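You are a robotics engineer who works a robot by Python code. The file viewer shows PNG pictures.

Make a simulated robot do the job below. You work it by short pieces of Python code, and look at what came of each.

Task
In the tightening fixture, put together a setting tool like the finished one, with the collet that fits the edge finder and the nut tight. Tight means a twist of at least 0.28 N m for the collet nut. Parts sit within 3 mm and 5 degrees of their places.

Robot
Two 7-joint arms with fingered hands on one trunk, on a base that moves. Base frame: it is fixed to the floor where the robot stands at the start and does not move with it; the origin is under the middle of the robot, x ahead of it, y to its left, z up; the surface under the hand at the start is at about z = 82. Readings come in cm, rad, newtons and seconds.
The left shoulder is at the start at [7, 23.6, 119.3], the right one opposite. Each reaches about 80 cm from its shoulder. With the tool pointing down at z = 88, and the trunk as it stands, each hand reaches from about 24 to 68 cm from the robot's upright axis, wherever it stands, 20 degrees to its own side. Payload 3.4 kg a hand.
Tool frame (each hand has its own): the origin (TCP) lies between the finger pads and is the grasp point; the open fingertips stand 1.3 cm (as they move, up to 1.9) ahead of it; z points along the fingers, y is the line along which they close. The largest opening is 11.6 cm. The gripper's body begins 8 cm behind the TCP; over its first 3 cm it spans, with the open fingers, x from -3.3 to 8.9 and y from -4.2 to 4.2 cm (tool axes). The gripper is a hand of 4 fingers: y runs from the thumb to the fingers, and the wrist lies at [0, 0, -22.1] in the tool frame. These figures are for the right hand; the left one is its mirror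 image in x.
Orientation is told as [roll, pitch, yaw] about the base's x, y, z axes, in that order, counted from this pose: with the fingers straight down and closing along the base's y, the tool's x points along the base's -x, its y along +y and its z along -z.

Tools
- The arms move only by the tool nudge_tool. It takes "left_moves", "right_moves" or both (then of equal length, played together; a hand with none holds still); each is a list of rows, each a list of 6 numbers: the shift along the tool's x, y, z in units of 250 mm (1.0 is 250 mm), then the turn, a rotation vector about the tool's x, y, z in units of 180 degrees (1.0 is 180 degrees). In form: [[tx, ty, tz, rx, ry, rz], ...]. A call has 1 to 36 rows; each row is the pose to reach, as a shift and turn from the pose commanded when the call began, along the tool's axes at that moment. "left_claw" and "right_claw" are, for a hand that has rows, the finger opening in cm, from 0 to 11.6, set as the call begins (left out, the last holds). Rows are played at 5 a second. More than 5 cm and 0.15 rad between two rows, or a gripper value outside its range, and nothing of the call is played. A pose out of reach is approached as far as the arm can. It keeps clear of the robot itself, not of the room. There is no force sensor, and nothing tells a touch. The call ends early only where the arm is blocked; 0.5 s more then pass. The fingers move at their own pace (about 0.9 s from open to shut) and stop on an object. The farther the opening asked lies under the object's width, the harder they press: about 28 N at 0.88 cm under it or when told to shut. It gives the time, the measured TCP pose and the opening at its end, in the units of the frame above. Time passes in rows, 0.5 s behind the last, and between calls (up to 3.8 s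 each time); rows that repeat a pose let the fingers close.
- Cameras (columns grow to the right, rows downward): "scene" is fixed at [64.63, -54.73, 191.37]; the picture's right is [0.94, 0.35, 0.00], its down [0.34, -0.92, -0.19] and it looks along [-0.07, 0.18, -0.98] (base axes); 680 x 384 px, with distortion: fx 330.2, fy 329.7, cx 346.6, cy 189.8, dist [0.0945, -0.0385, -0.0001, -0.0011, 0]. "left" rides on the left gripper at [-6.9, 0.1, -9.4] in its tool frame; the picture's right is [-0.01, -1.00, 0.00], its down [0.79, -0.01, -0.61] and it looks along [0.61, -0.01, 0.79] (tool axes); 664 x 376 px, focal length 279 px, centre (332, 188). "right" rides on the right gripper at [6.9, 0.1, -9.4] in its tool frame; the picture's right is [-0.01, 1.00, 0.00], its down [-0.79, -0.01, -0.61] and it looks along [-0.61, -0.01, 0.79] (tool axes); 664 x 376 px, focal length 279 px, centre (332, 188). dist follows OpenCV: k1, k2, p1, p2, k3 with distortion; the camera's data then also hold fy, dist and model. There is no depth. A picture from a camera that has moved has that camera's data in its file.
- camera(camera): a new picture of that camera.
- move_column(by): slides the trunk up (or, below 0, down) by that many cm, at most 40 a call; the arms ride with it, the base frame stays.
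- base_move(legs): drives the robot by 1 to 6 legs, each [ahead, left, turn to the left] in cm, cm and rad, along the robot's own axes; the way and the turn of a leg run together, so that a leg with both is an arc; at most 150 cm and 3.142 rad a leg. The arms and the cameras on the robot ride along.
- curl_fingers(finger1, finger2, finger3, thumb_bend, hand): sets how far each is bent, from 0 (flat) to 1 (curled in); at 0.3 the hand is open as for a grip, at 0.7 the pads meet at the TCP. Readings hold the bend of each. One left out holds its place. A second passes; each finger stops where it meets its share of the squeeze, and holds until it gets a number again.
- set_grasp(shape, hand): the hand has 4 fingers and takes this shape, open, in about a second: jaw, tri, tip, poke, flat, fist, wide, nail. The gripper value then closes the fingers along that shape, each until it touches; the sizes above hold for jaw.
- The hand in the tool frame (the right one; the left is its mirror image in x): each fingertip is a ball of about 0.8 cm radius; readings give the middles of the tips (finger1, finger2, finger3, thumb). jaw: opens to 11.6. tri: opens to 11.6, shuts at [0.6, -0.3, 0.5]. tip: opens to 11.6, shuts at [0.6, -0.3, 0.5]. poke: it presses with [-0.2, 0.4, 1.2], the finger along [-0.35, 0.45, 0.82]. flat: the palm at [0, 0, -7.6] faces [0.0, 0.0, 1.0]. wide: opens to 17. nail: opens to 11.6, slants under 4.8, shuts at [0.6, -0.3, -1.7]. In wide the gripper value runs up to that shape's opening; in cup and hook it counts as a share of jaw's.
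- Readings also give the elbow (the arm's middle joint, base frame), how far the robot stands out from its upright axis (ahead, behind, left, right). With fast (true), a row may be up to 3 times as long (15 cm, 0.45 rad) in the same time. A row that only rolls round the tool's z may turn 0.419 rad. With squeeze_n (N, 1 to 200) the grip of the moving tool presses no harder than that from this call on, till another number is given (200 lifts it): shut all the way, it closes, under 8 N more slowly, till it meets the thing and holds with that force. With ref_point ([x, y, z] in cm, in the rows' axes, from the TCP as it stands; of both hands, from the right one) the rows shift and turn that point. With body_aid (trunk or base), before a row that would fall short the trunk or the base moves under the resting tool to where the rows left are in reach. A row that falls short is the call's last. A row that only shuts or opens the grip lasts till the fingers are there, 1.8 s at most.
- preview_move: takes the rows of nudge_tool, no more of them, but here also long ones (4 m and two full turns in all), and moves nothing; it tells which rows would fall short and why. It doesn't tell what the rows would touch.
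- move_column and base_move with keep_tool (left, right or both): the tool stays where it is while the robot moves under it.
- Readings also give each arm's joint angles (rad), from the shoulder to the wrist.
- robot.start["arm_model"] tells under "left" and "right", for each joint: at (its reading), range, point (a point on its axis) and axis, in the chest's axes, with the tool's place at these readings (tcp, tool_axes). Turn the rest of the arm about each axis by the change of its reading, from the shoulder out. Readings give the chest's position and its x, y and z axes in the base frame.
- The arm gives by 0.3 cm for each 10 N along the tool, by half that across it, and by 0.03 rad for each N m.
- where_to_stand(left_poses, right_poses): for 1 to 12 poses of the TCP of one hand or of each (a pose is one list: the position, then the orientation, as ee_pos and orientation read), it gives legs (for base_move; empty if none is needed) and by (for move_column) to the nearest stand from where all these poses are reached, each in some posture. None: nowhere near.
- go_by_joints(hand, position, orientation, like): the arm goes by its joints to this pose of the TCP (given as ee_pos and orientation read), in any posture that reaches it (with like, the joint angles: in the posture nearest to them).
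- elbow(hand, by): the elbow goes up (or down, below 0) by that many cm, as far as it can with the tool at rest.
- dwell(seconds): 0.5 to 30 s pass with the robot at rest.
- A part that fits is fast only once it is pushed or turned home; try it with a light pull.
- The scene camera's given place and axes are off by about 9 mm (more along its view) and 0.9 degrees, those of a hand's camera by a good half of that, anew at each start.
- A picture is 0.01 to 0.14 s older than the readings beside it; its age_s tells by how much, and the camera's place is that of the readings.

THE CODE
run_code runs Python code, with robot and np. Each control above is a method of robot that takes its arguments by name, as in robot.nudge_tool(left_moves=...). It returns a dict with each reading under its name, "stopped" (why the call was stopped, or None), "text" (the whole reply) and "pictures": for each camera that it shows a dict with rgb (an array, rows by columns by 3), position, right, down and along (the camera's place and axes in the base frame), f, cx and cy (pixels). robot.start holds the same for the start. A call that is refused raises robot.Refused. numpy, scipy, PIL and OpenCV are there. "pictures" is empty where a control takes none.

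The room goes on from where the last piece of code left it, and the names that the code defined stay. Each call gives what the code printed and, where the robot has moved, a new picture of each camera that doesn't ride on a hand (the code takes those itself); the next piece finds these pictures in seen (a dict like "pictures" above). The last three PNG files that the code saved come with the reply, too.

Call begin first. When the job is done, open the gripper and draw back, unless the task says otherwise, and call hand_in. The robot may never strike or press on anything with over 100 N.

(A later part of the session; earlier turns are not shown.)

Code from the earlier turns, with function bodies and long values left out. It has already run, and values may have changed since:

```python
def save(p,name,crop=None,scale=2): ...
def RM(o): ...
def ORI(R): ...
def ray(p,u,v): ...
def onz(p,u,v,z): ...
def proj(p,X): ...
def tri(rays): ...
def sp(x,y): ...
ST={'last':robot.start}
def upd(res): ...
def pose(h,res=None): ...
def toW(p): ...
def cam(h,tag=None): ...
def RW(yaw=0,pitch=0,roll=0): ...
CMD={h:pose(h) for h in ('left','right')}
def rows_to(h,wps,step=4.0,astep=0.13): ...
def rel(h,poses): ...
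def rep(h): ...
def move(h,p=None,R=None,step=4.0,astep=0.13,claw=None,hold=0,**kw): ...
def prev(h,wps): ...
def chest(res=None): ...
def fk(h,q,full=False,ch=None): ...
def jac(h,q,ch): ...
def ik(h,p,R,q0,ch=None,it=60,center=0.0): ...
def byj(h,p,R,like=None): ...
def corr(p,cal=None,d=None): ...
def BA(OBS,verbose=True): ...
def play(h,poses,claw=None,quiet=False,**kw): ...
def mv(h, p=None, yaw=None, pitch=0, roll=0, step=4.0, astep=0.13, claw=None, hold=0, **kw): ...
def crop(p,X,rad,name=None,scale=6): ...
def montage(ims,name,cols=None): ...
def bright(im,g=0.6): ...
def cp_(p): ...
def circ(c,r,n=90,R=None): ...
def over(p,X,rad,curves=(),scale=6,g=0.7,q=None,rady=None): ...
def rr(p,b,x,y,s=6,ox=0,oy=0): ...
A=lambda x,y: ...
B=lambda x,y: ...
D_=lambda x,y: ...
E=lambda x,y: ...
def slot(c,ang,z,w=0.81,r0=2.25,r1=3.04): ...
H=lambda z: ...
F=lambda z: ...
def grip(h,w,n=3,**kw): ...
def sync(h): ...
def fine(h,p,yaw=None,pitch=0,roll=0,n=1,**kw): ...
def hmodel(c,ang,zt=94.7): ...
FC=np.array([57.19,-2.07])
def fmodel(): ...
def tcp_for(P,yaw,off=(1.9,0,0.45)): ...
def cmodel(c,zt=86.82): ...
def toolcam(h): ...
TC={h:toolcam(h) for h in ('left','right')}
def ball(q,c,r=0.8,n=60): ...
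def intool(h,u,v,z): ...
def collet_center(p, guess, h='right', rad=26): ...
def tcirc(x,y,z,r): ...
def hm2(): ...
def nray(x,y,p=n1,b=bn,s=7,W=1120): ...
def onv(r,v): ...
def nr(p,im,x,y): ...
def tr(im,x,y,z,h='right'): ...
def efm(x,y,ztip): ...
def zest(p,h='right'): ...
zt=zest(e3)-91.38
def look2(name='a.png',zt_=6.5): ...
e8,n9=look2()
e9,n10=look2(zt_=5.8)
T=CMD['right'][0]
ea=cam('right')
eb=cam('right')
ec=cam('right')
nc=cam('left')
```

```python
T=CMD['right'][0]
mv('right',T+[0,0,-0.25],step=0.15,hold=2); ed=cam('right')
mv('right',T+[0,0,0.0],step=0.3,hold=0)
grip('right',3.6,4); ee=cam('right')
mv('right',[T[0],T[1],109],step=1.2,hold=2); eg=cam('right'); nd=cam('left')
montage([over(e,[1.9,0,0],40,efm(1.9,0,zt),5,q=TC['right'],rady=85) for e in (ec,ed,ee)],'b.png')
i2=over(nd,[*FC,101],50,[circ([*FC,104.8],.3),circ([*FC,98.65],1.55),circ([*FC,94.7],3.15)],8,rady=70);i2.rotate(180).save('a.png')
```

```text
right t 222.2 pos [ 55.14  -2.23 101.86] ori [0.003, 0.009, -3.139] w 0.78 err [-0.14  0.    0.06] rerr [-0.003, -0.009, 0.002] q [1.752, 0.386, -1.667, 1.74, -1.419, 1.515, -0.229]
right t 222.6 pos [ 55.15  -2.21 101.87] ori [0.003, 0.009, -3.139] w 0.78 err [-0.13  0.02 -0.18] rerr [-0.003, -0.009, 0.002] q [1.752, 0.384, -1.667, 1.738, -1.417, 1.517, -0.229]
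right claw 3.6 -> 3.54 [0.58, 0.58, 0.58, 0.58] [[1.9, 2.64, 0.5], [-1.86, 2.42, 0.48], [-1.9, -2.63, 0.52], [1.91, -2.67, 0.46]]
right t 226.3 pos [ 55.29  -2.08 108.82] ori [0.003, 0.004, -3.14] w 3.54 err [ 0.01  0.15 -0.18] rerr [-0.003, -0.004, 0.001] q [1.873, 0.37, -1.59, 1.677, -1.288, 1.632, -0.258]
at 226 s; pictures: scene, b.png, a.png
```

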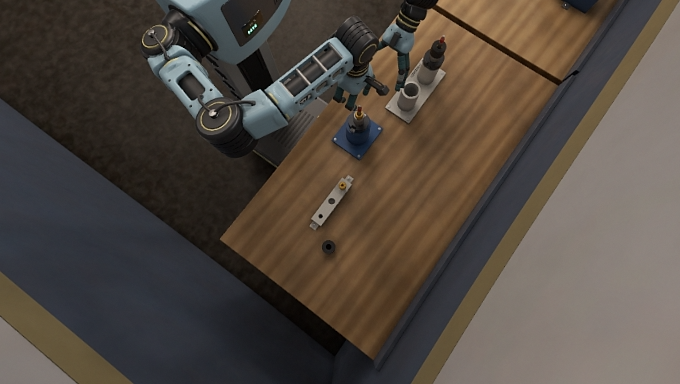

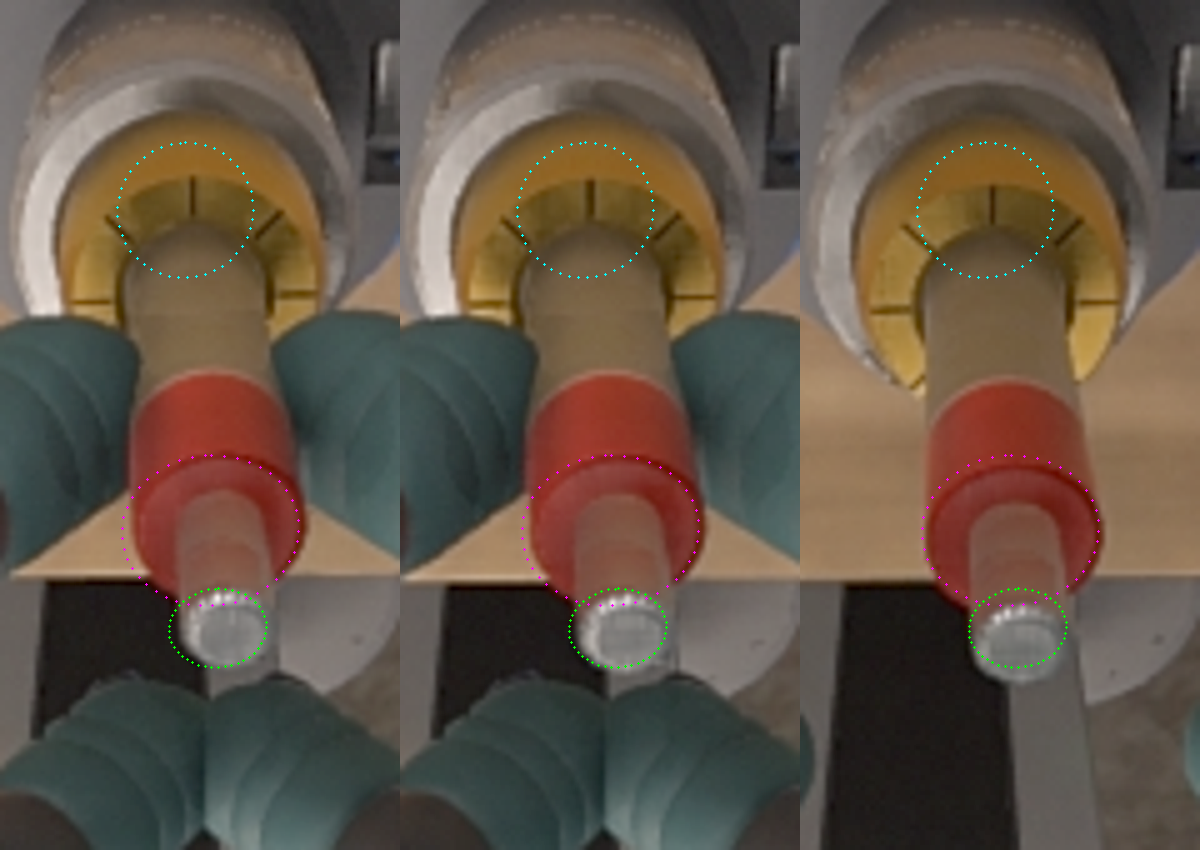

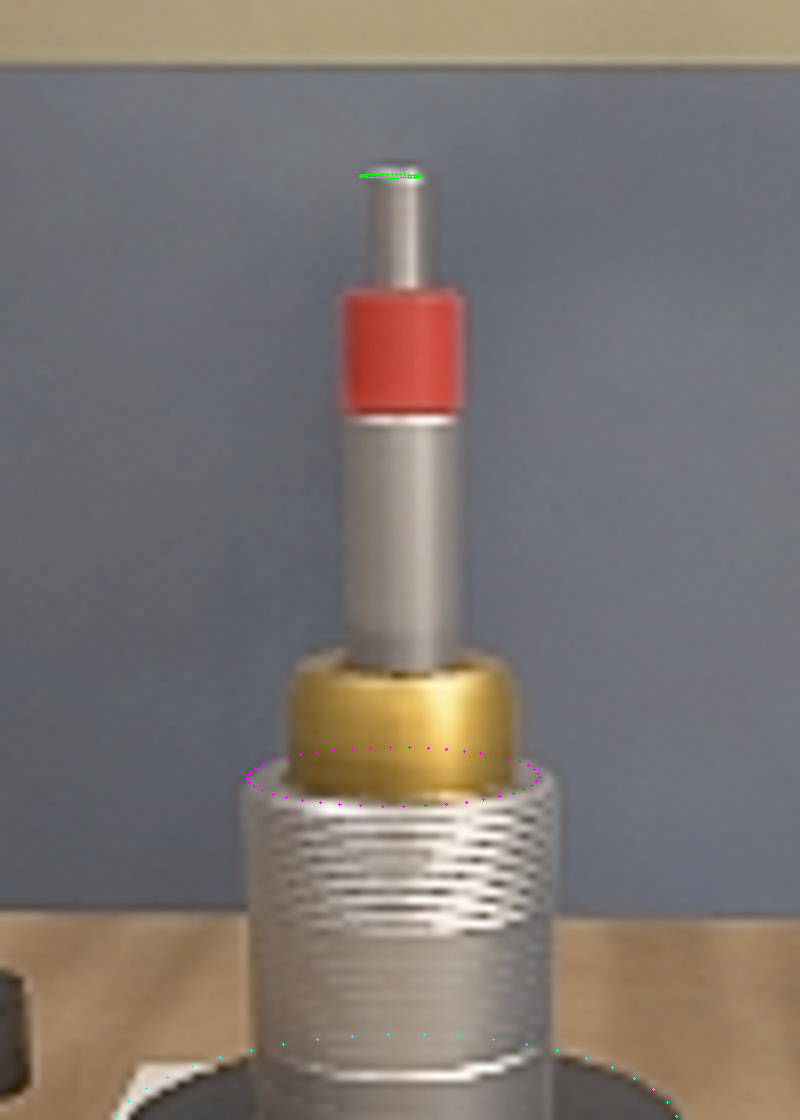

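```python
NU=np.array([71.96,-38.43])
mv('right',[60,-20,108],np.pi,step=3,claw=6.0)
mv('right',[NU[0],NU[1],98],np.pi,step=3)
mv('right',[NU[0],NU[1],89],np.pi,step=1.5,hold=3)
u1=cam('right','u1'); z_=zest(u1)-85.0
def nm(x,y,zt): return [tcirc(x,y,zt,.8),tcirc(x,y,zt,1.95),tcirc(x,y,zt+3,2.0)]
i1=over(u1,[0,0,z_+1],60,nm(0,0,z_),8,q=TC['right'],g=0.5);print(i1.info,z_);i1.save('a.png')
```

```text
right t 228.7 pos [ 59.96 -20.   107.84] ori [0.003, 0.002, -3.14] w 5.95 err [-0.04  0.   -0.16] rerr [-0.003, -0.002, 0.001] q [1.829, 0.834, -1.606, 1.735, -1.379, 1.696, -0.66]
right t 231.2 pos [ 71.98 -38.27  97.69] ori [0.002, -0.003, -3.141] w 5.95 err [ 0.02  0.16 -0.31] rerr [-0.002, 0.003, 0.0] q [1.614, 0.738, -1.688, 0.885, -1.492, 1.524, -1.428]
right t 233.1 pos [ 71.91 -38.44  88.7 ] ori [0.002, -0.001, -3.141] w 5.95 err [-0.05 -0.01 -0.3 ] rerr [-0.002, 0.001, 0.0] q [1.443, 0.696, -1.695, 0.81, -1.501, 1.354, -1.457]
{'b': (279, 69, 399, 189), 's': 8} 3.7637726432674867
at 233 s; pictures: scene, a.png
```

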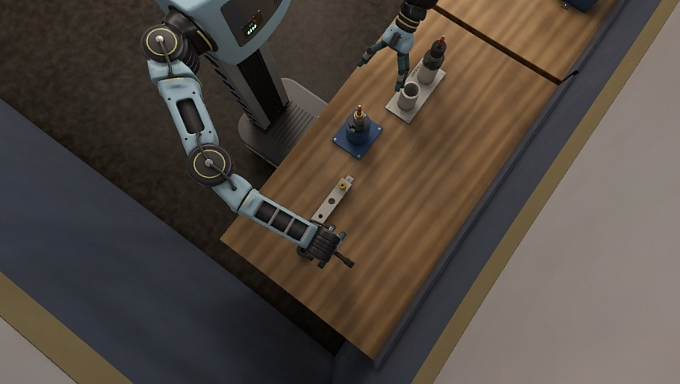

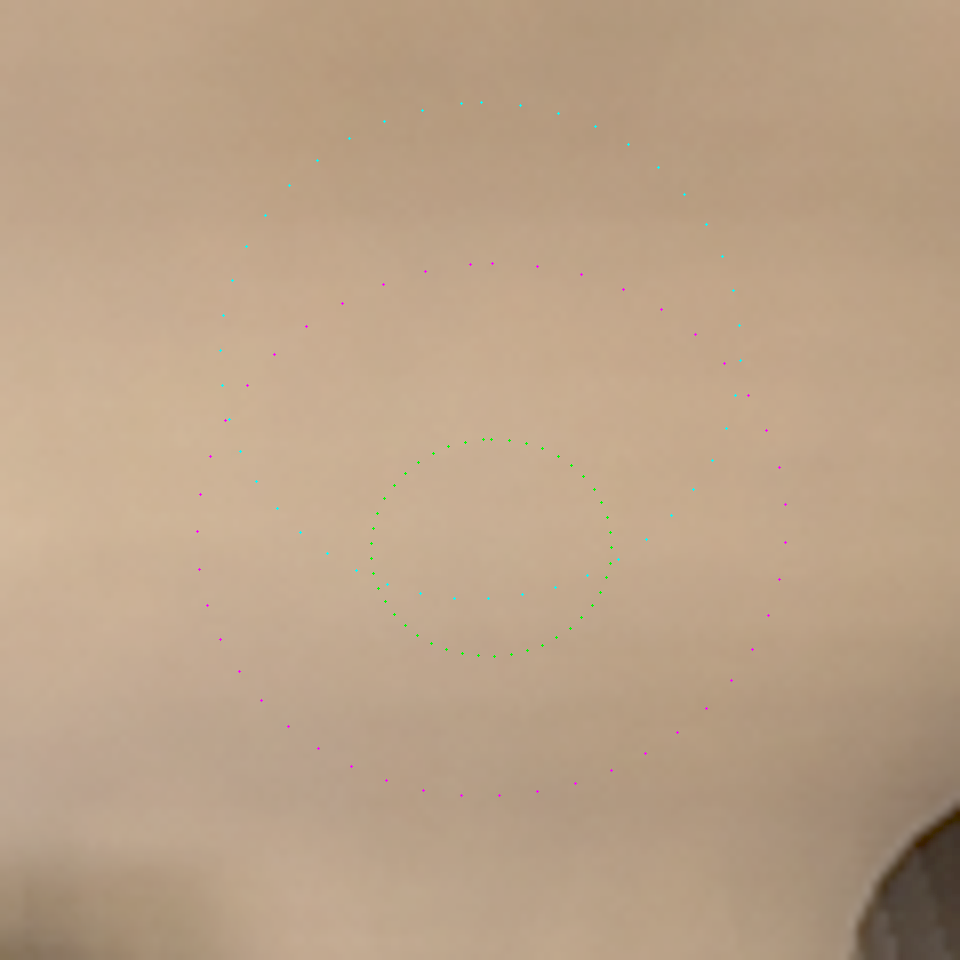

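```python
save(u1,'a.png'); save(seen['scene'],'b.png',(280,190,400,290),8)
print(u1['tcp'],u1['position'],ST['last']['t'])
u1b=cam('right');save(u1b,'c.png')
```

```text
[ 71.91 -38.44  88.7 ] [ 78.9  -38.44  98.3 ] 233.1
at 233 s; pictures: a.png, b.png, c.png
```

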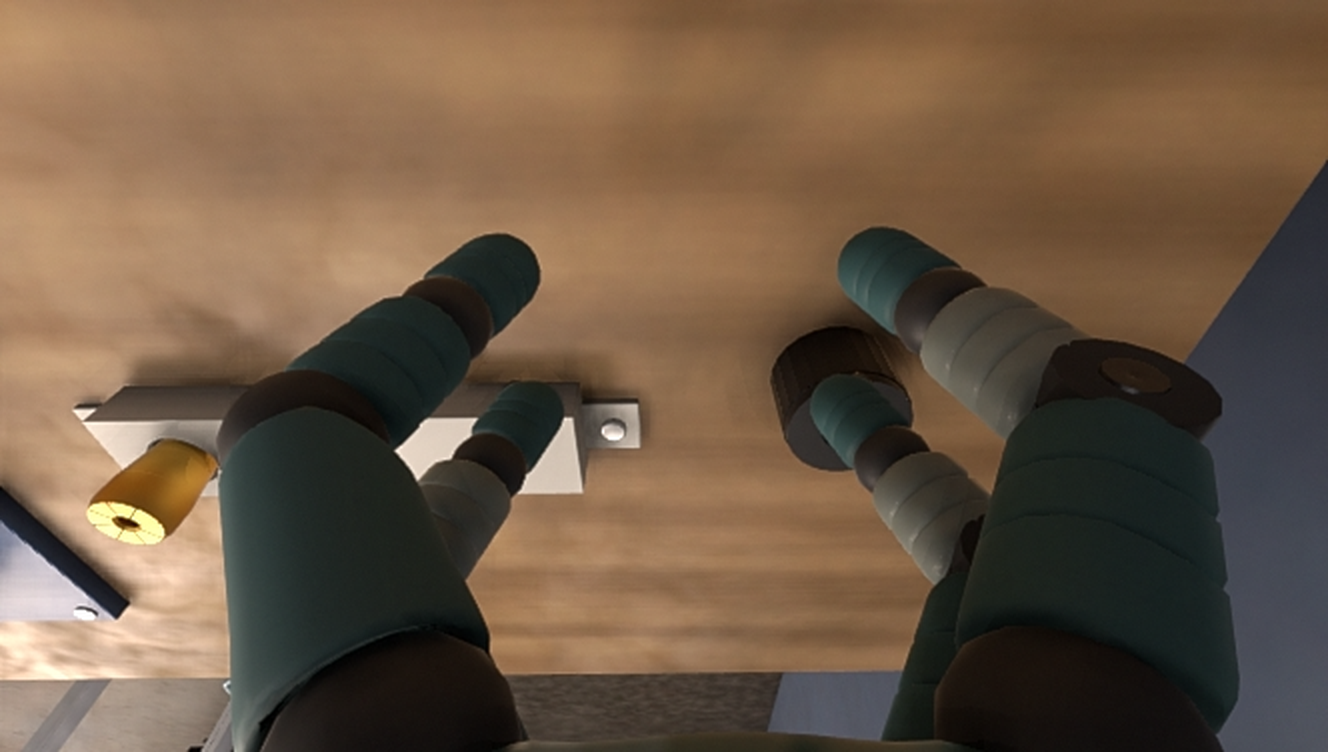

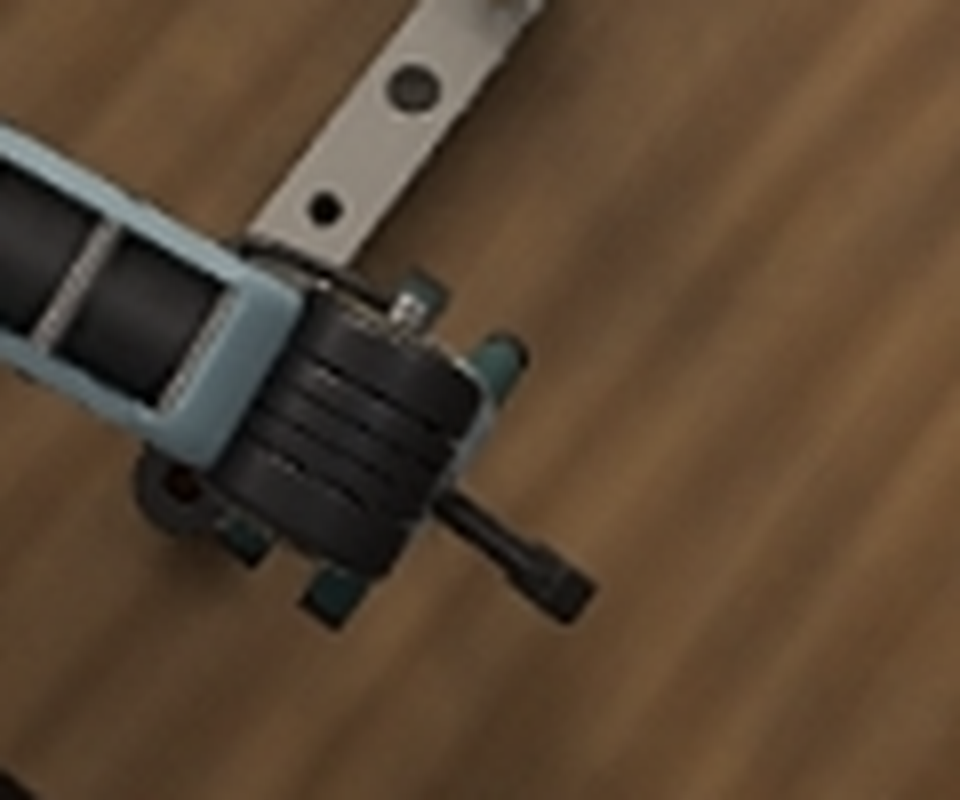

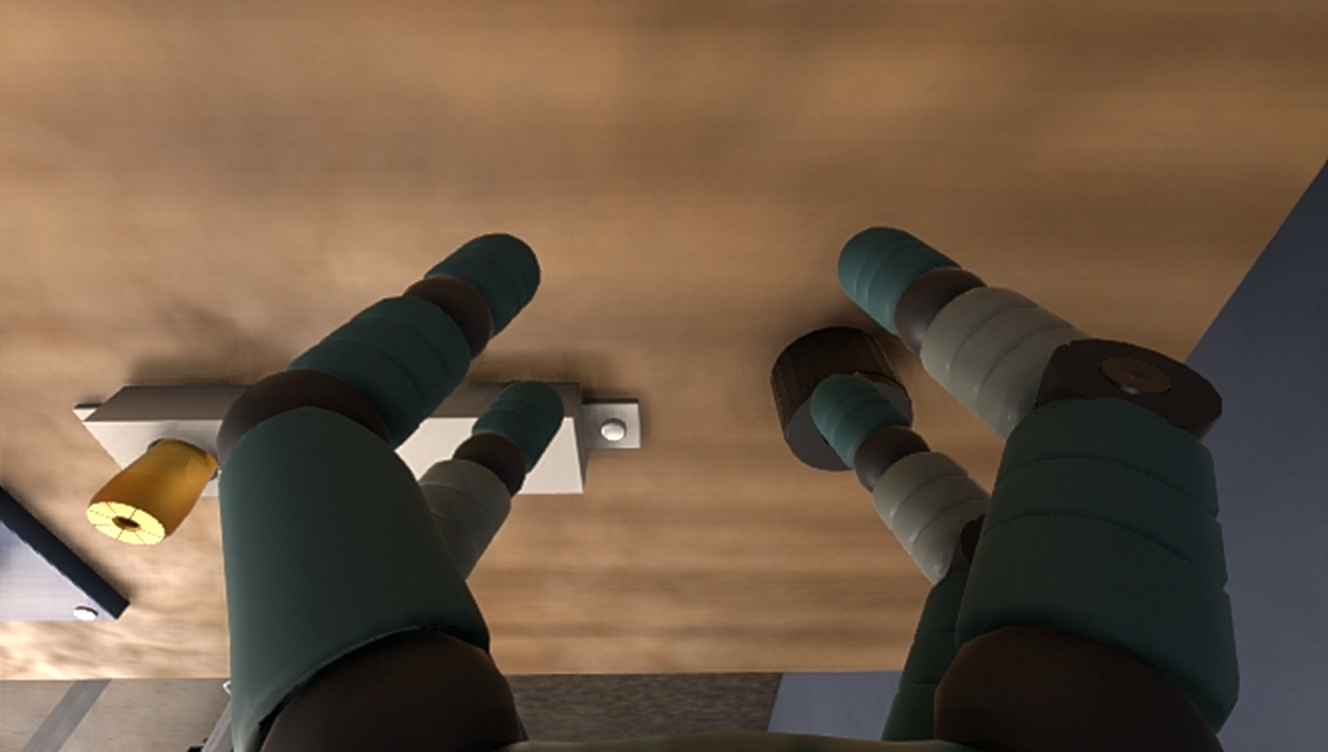

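```python
X=onz(corr(u1b),848/2,420/2,85.0);print(X)
mv('right',[NU[0],NU[1],93],np.pi,step=1.5)
mv('right',[X[0],X[1],93],np.pi,step=2,hold=3)
u2=cam('right','u2'); z_=zest(u2)-85.0
save(u2,'b.png')
i1=over(u2,[0,0,z_+1],60,nm(0,0,z_),8,q=TC['right'],g=0.5);print(i1.info,z_);i1.save('a.png')
```

```text
[ 66.5  -43.84  85.  ]
right t 234.6 pos [ 71.68 -38.52  92.94] ori [0.002, -0.001, -3.141] w 5.95 err [-0.28 -0.09 -0.06] rerr [-0.002, 0.001, 0.0] q [1.52, 0.735, -1.684, 0.876, -1.508, 1.431, -1.429]
right t 236.0 pos [ 66.44 -43.79  92.89] ori [0.002, 0.0, -3.14] w 5.95 err [-0.07  0.05 -0.11] rerr [-0.002, -0.0, 0.001] q [1.525, 1.009, -1.698, 1.152, -1.527, 1.407, -1.429]
{'b': (278, 42, 398, 162), 's': 8} 7.921046234853392
at 236 s; pictures: scene, b.png, a.png
```

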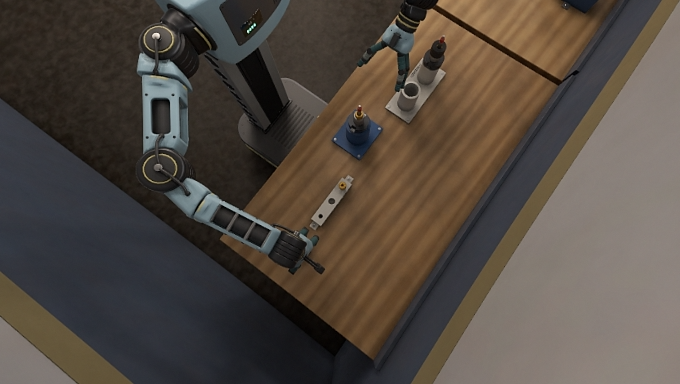

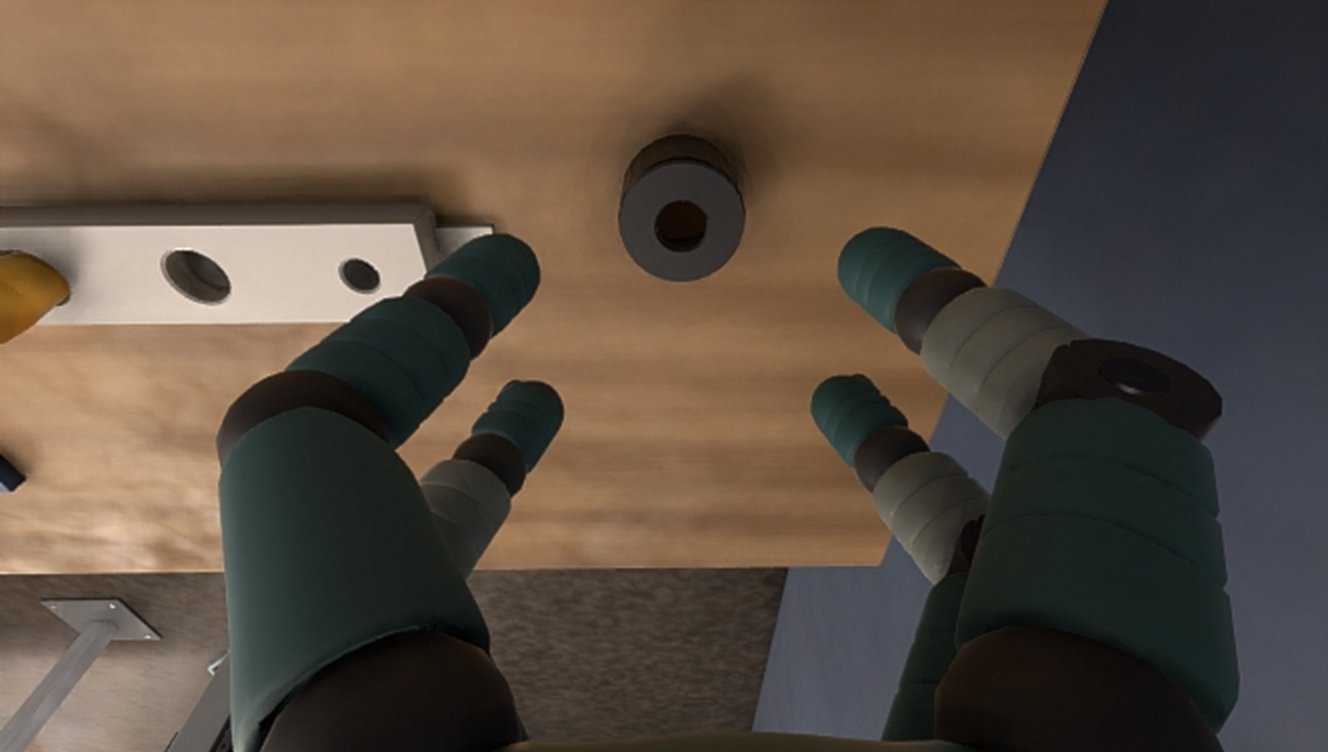

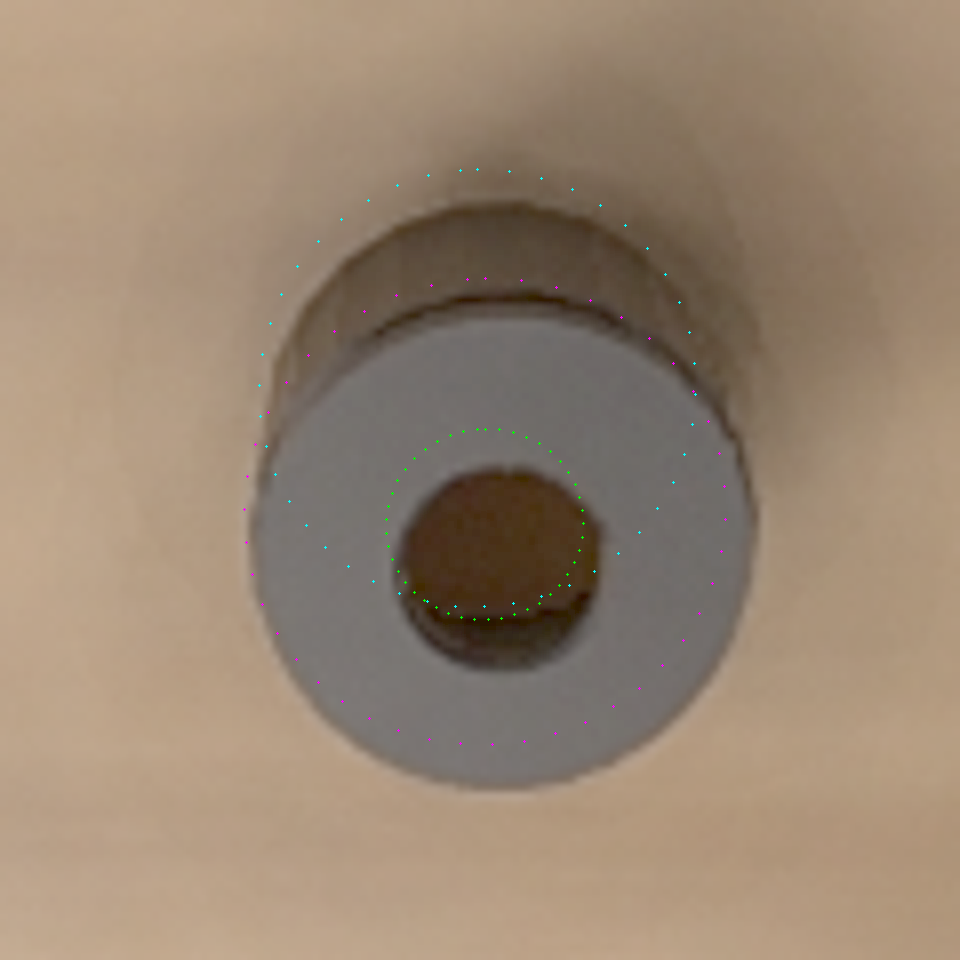

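```python
Xt=tr(i1,499,570,z_);print(Xt)
T=CMD['right'][0]+RW(np.pi)@[Xt[0],Xt[1],0]
mv('right',[T[0],T[1],87.5],step=1.2,hold=3)
u3=cam('right','u3'); z_=zest(u3)-85.0
i1=over(u3,[0,0,z_+1],70,nm(0,0,z_),7,q=TC['right'],g=0.5);print(i1.info,z_);i1.save('a.png')
```

```text
[-0.37  0.12  7.92]
right t 237.7 pos [ 66.   -43.9   87.54] ori [0.002, -0.001, -3.14] w 5.95 err [-0.14  0.05  0.04] rerr [-0.002, 0.001, 0.001] q [1.415, 0.981, -1.71, 1.101, -1.529, 1.292, -1.449]
{'b': (270, 69, 410, 209), 's': 7} 2.543753655125812
at 238 s; pictures: scene, a.png
```

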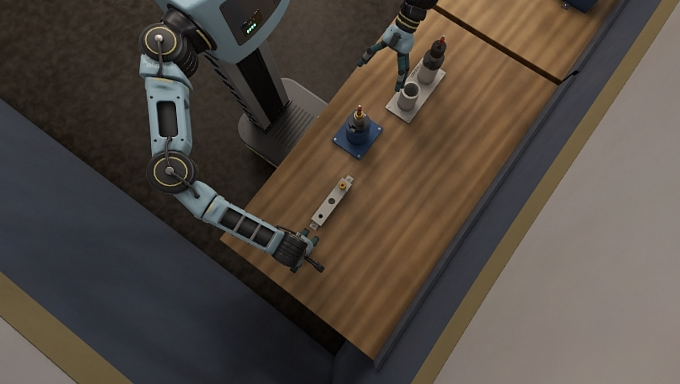

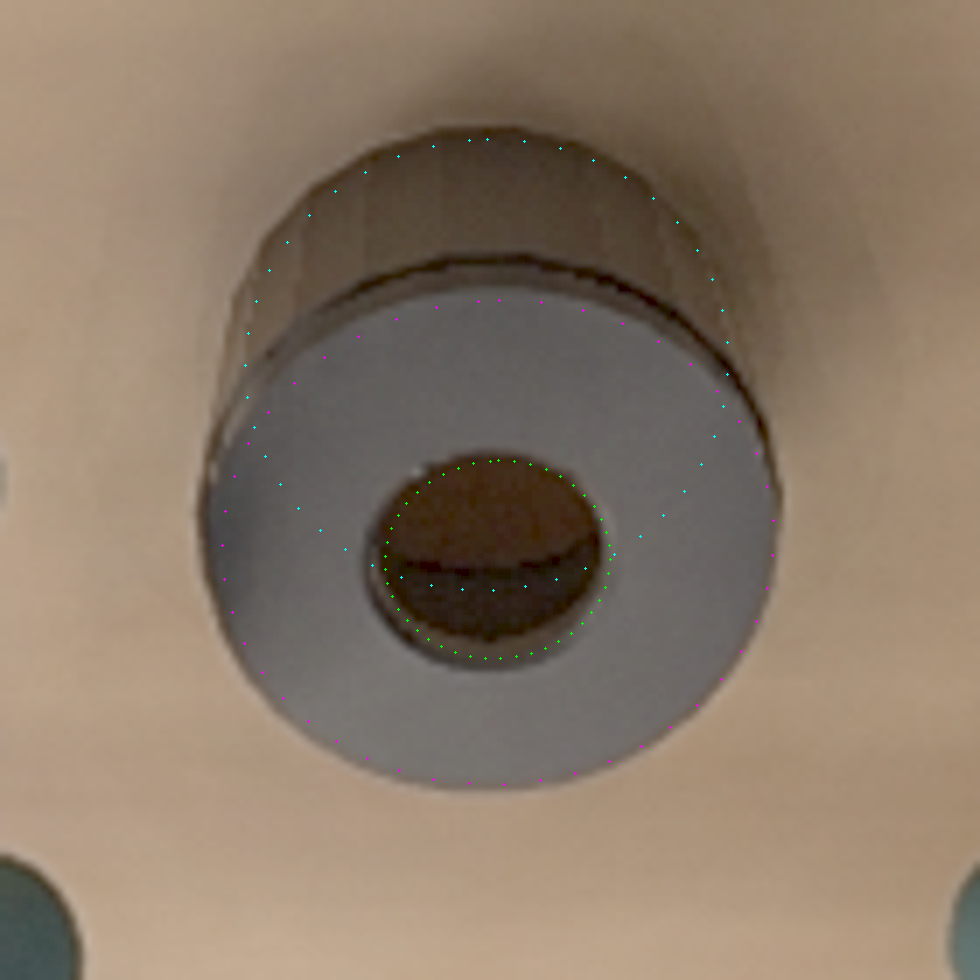

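```python
T=CMD['right'][0]
mv('right',[T[0],T[1]+0.03,84.15],step=0.8,hold=2)
u4=cam('right','u4')
grip('right',3.4,3)
grip('right',0,6,squeeze_n=14); rep('right')
u5=cam('right','u5')
mv('right',CMD['right'][0]+[0,0,1.5],step=0.5,hold=2); print(ST['last']['right_fingertips'])
u6=cam('right','u6'); z_=zest(u5)-85.0;print(z_)
montage([over(u,[0,0,0],80,nm(0,0,z_),3,q=TC['right'],g=0.5) for u in (u4,u5,u6)],'a.png')
```

```text
right t 239.3 pos [ 66.04 -43.99  83.94] ori [0.002, -0.001, -3.14] w 5.95 err [-0.1  -0.06 -0.21] rerr [-0.002, 0.001, 0.001] q [1.342, 0.935, -1.714, 1.031, -1.522, 1.22, -1.473]
right claw 3.4 -> 3.4 [0.59, 0.59, 0.58, 0.58] [[1.96, 2.44, 0.35], [-1.83, 2.41, 0.4], [-1.86, -2.51, 0.45], [1.87, -2.46, 0.37]]
right claw 0 -> 2.36 [0.63, 0.63, 0.63, 0.62] [[1.88, 1.84, 0.42], [-1.88, 1.79, 0.43], [-1.88, -1.9, 0.42], [1.85, -1.81, 0.36]]
right t 243.3 pos [ 66.1  -43.91  83.87] ori [0.002, -0.001, -3.14] w 2.36 err [-0.04  0.02 -0.28] rerr [-0.002, 0.001, 0.001] q [1.342, 0.935, -1.714, 1.035, -1.524, 1.22, -1.468]
right t 244.4 pos [ 66.03 -43.85  85.52] ori [0.002, 0.0, -3.14] w 2.39 err [-0.11  0.07 -0.13] rerr [-0.002, -0.0, 0.001] q [1.374, 0.962, -1.707, 1.075, -1.531, 1.253, -1.454]
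[[1.88, 1.84, 0.42], [-1.88, 1.79, 0.43], [-1.88, -1.9, 0.42], [1.85, -1.81, 0.36]]
-1.1056049077258763
at 244 s; pictures: scene, a.png
```

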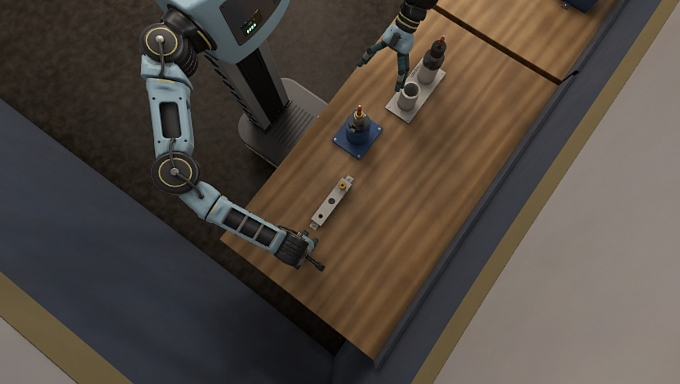

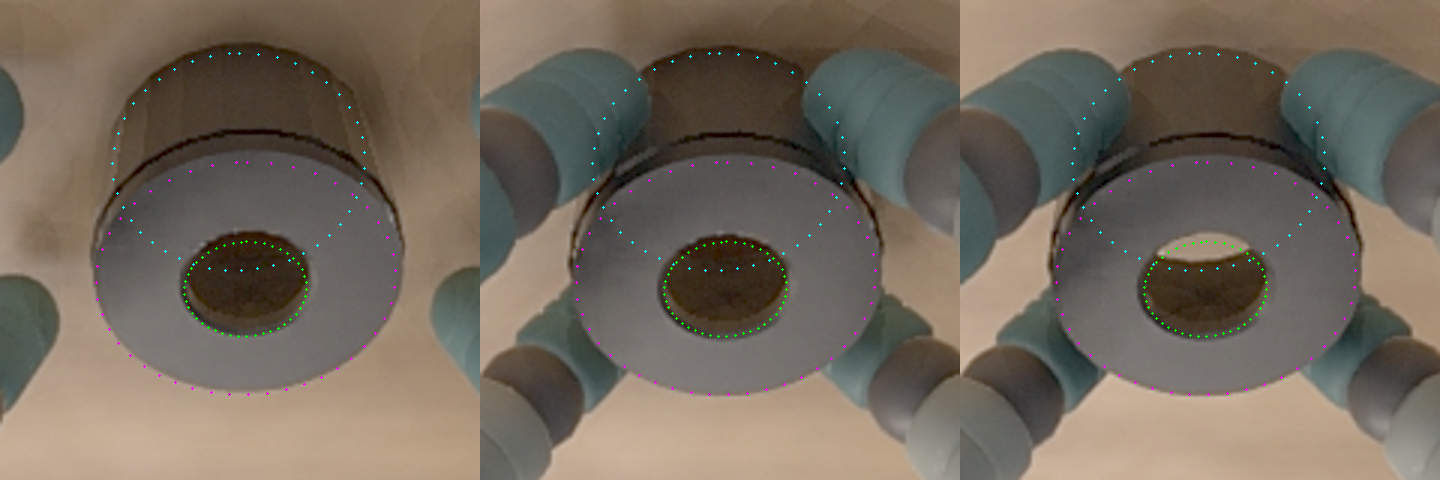

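```python
mv('right',[66,-43,100],step=2.5)
mv('right',[60,-18,110],np.pi+0.6,step=2.5,astep=0.1)
mv('right',[FC[0],FC[1],110],5.65,step=2,astep=0.12,hold=1)
mv('right',[FC[0],FC[1],107.8],step=1,hold=3)
w1=cam('right','w1'); n11=cam('left')
save(w1,'a.png')
i2=over(n11,[*FC,103],60,[np.array([[*FC,94.7],[*FC,112]])],7,rady=80);print(i2.info);i2.rotate(180).save('b.png')
```

```text
right t 246.3 pos [ 65.8  -42.81  99.88] ori [0.002, -0.001, -3.14] w 2.4 err [-0.2   0.19 -0.12] rerr [-0.002, 0.001, 0.001] q [1.623, 1.049, -1.614, 1.241, -1.55, 1.58, -1.379]
right t 250.3 pos [ 60.15 -17.62 109.67] ori [0.003, -0.004, -2.543] w 2.4 err [ 0.15  0.38 -0.33] rerr [-0.005, 0.002, -0.001] q [1.815, 0.761, -1.541, 1.689, -1.37, 1.751, -1.218]
right t 255.4 pos [ 57.21  -2.06 109.83] ori [-0.001, -0.003, -0.632] w 2.4 err [ 0.02  0.01 -0.17] rerr [-0.003, -0.002, 0.001] q [1.751, 0.333, -1.449, 1.58, -1.401, 1.747, -2.805]
right t 257.3 pos [ 57.17  -2.   107.69] ori [-0.001, -0.003, -0.632] w 2.4 err [-0.02  0.07 -0.11] rerr [-0.003, -0.002, 0.001] q [1.716, 0.346, -1.471, 1.609, -1.431, 1.71, -2.796]
{'b': (287, 167, 407, 327), 's': 7}
at 257 s; pictures: scene, a.png, b.png
```

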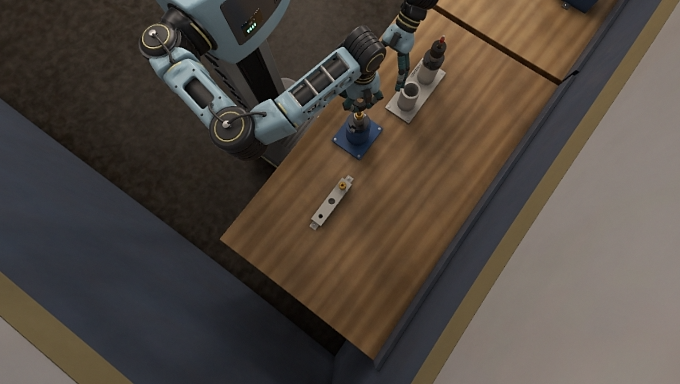

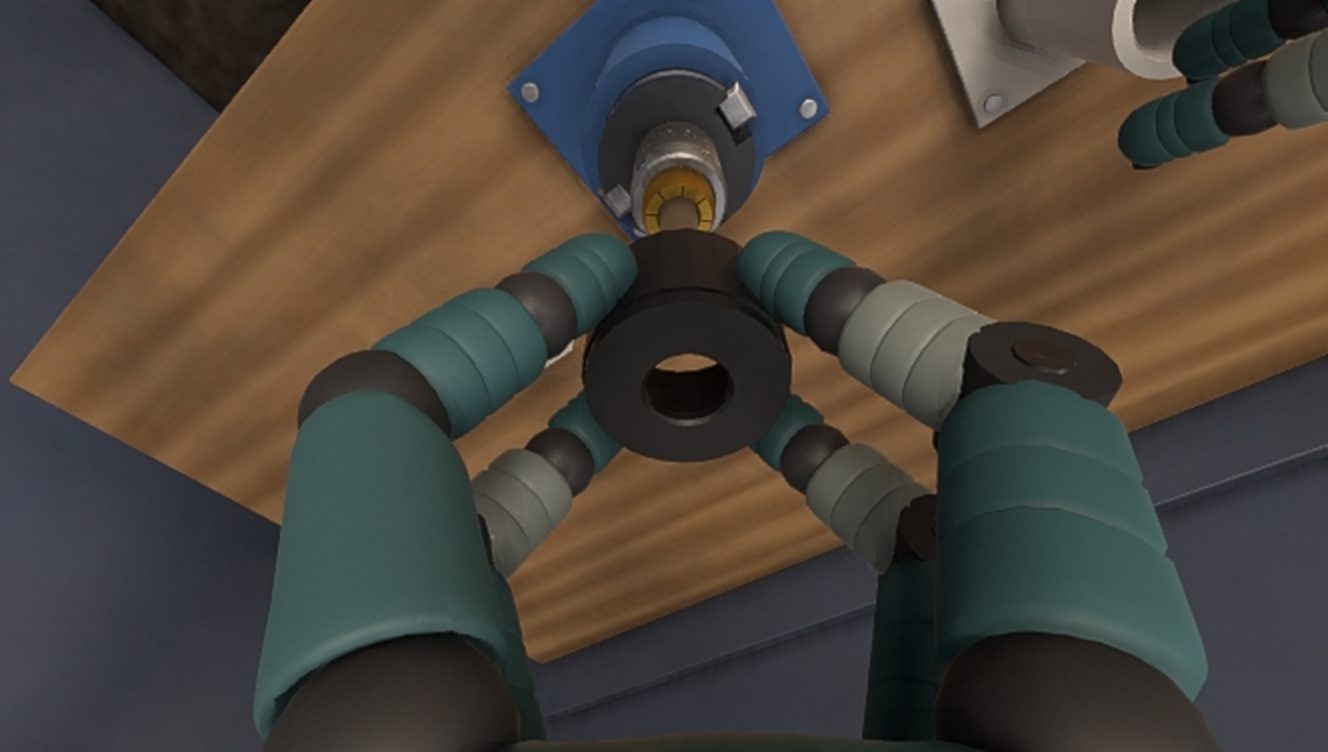

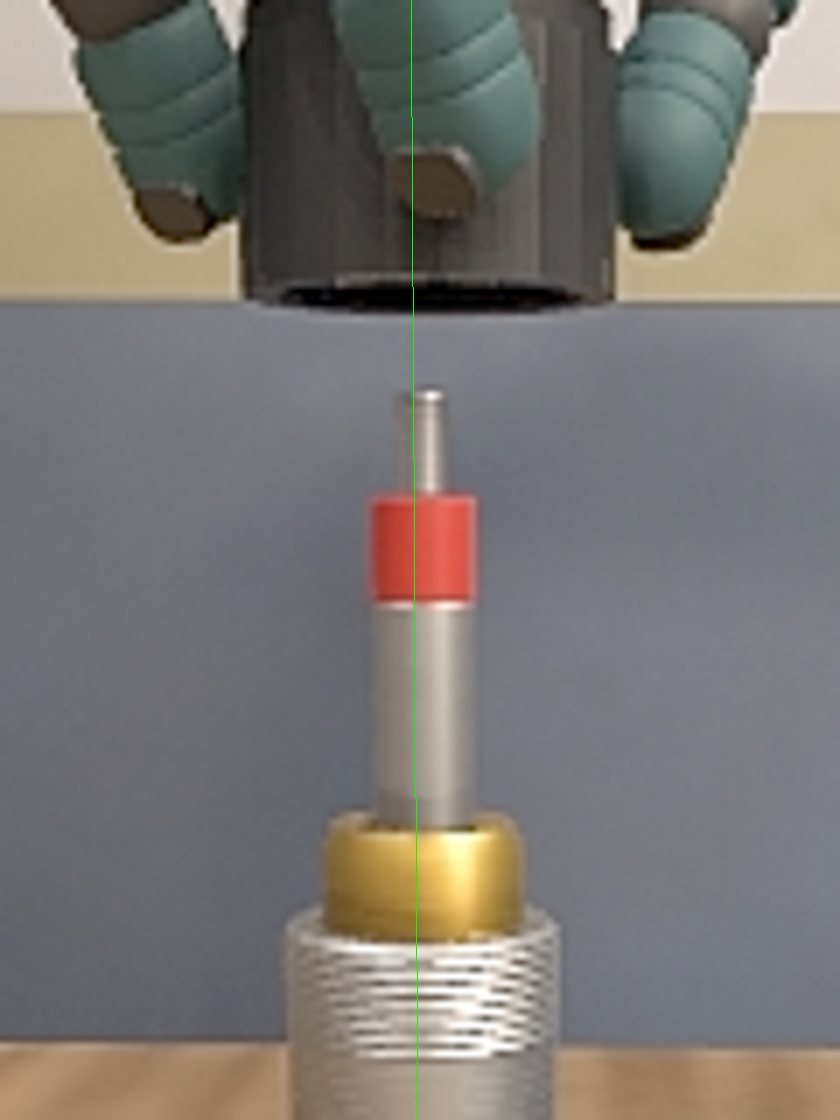

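```python
print(intool('right',679/2,214/2,zest(w1)-99.85))
T=CMD['right'][0]
mv('right',[T[0]+0.04,T[1],103.4],step=0.6,hold=3)
def look3(name='a.png'):
    e=cam('right'); n=cam('left')
    i1=over(e,[0,0,0.5],70,[],5,q=TC['right'],g=0.5,rady=90); i2=over(n,[*FC,100.5],45,[],8,rady=56).rotate(180)
    montage([i1,i2],name); return e,n
w2,n12=look3()
```

```text
[0.06 0.06 7.92]
right t 260.2 pos [ 56.99  -1.93 103.3 ] ori [-0.001, -0.003, -0.632] w 2.4 err [-0.24  0.14 -0.1 ] rerr [-0.003, -0.002, 0.001] q [1.646, 0.358, -1.524, 1.644, -1.501, 1.637, -2.787]
at 260 s; pictures: scene, a.png
```

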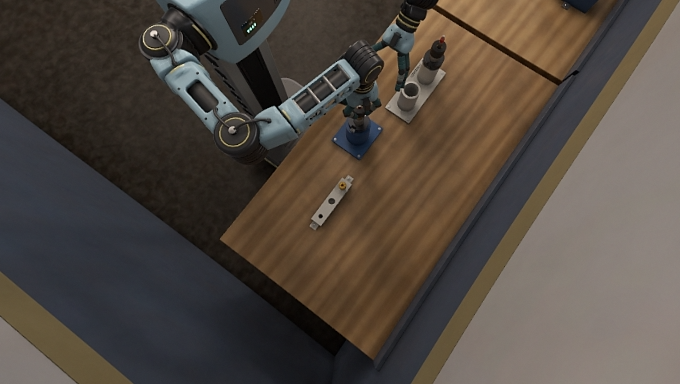

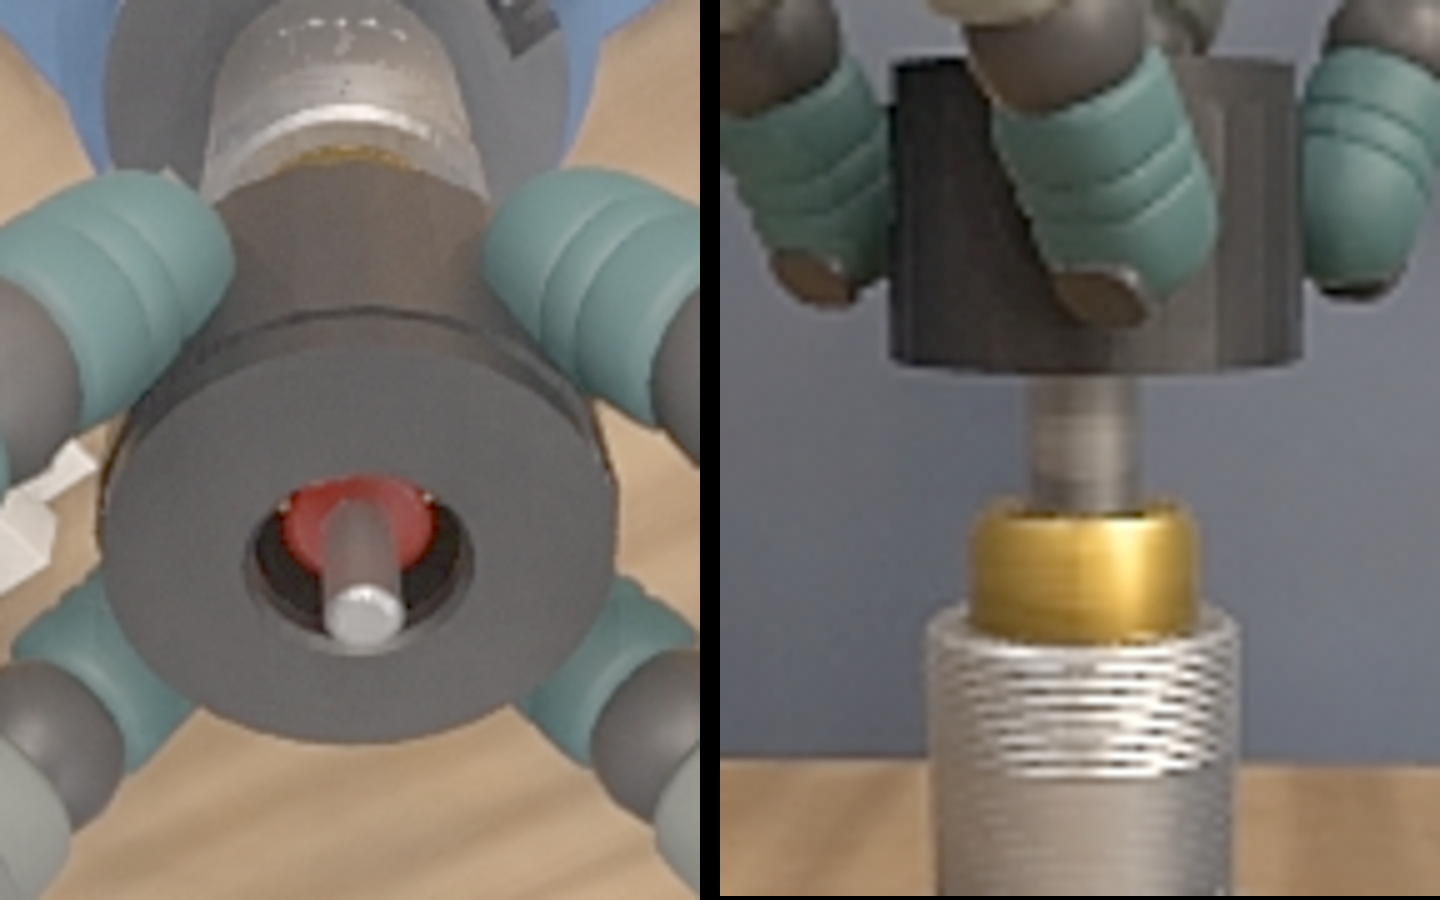

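```python
T=CMD['right'][0]
mv('right',[T[0]+0.11,T[1]-0.07,103.2],hold=1)
mv('right',[T[0]+0.11,T[1]-0.07,101.0],step=0.35,hold=3)
w3,n13=look3()
```

```text
right t 261.3 pos [ 57.4   -2.03 102.98] ori [-0.001, -0.003, -0.632] w 2.4 err [ 0.06  0.11 -0.22] rerr [-0.003, -0.002, 0.001] q [1.642, 0.356, -1.525, 1.639, -1.504, 1.635, -2.791]
right t 264.0 pos [ 57.25  -2.12 100.77] ori [-0.001, -0.003, -0.632] w 2.4 err [-0.09  0.02 -0.23] rerr [-0.003, -0.002, 0.001] q [1.607, 0.361, -1.552, 1.649, -1.539, 1.599, -2.789]
at 264 s; pictures: scene, a.png
```

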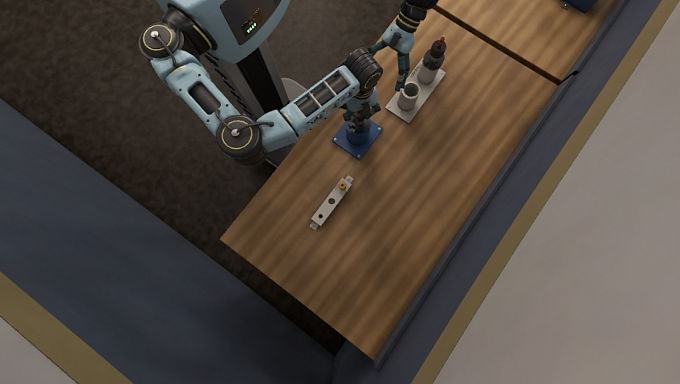

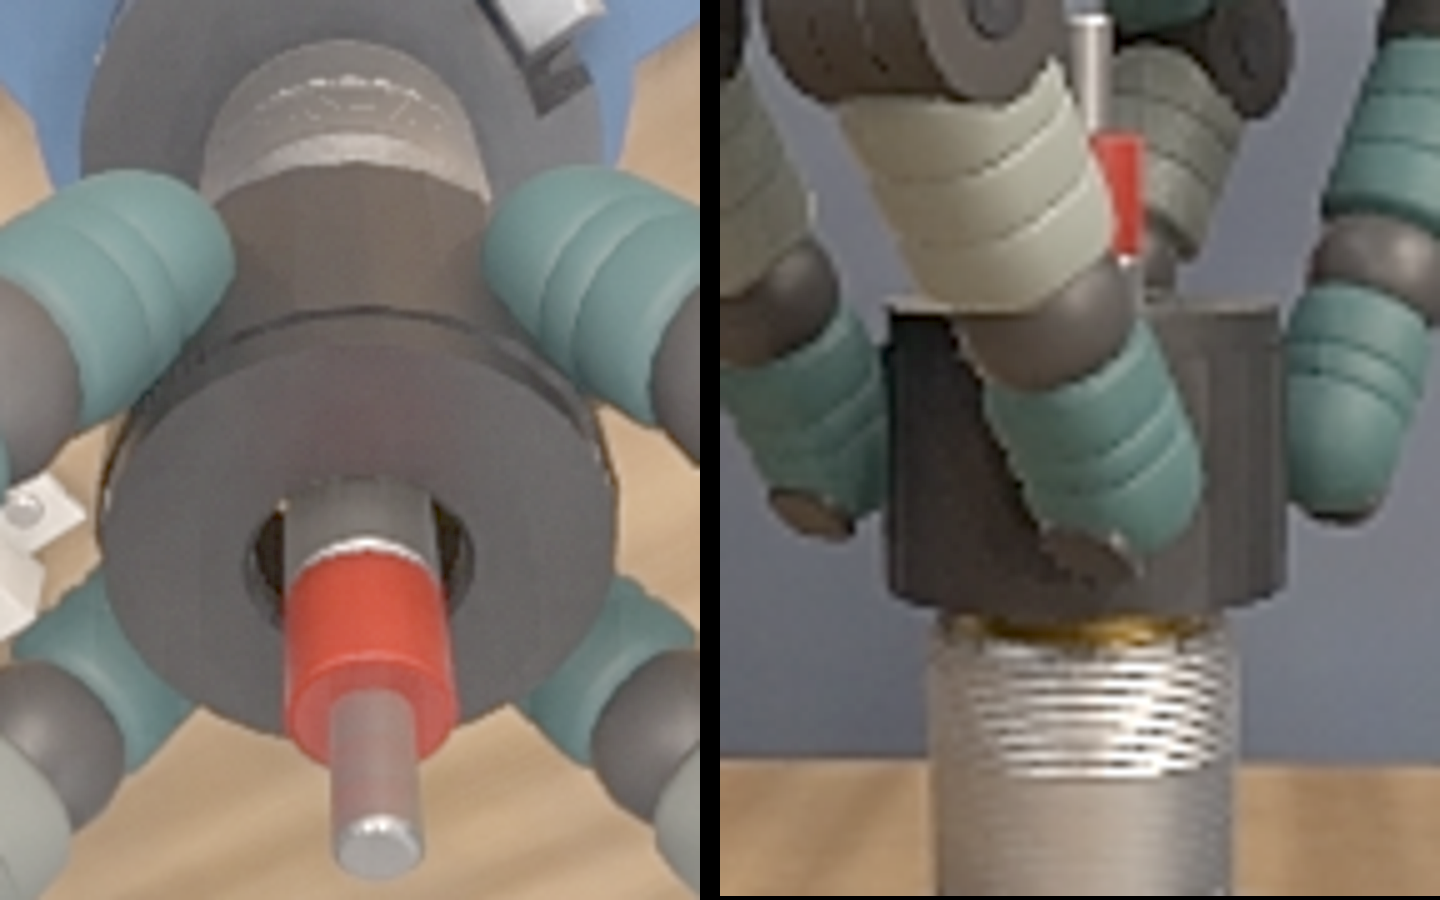

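```python
NREF=corr(n13)
def nut_bottom(n):
    u,v=proj(NREF,[FC[0]-0.1,FC[1]+2.1,96.0])[0]
    g=n['rgb'].astype(float).mean(2)[:,int(u)-5:int(u)+6].mean(1)
    v0=int(v); seg=g[v0:v0+50]
    k=np.argmax(seg<0.5*(np.median(g[v0:v0+8])+55))
    th=0.5*(np.median(g[v0:v0+8])+55); vv=v0+k-1+(seg[k-1]-th)/(seg[k-1]-seg[k])+0.5
    return onv(ray(NREF,u,vv),FC[1]+2.1)[2]
print(nut_bottom(n13))
T=CMD['right'][0].copy(); ims=[]
for z in (100.6,100.3,100.0,99.75):
    mv('right',[T[0]+0.02,T[1],z],step=0.15,hold=2)
    n=cam('left'); nb=nut_bottom(n); print('   cmd',z,'nut bottom',round(nb,3),'diff',round(z-nb,3))
    ims.append(over(n,[*FC,99.5],35,[],5,q=NREF).rotate(180))
    if z-nb<1.85: break
montage(ims,'b.png'); w4,n14=look3()
```

```text
98.33801725369342
right t 265.7 pos [ 57.3   -2.08 100.47] ori [-0.001, -0.003, -0.632] w 2.41 err [-0.06  0.06 -0.13] rerr [-0.003, -0.002, 0.001] q [1.599, 0.363, -1.559, 1.649, -1.546, 1.59, -2.793]
   cmd 100.6 nut bottom 97.615 diff 2.985
right t 267.2 pos [ 57.22  -2.08 100.14] ori [-0.0, -0.003, -0.632] w 2.41 err [-0.14  0.06 -0.16] rerr [-0.002, -0.002, 0.001] q [1.595, 0.365, -1.56, 1.653, -1.552, 1.585, -2.789]
   cmd 100.3 nut bottom 97.605 diff 2.695
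right t 268.7 pos [57.21 -2.11 99.98] ori [-0.0, -0.003, -0.632] w 2.42 err [-0.15  0.03 -0.02] rerr [-0.002, -0.002, 0.001] q [1.592, 0.367, -1.564, 1.653, -1.555, 1.58, -2.791]
   cmd 100.0 nut bottom 97.609 diff 2.391
right t 270.2 pos [57.22 -2.05 99.75] ori [-0.001, -0.003, -0.632] w 2.42 err [-0.14  0.09  0.  ] rerr [-0.003, -0.002, 0.001] q [1.588, 0.363, -1.567, 1.653, -1.559, 1.578, -2.787]
   cmd 99.75 nut bottom 97.611 diff 2.139
at 270 s; pictures: scene, b.png, a.png
```

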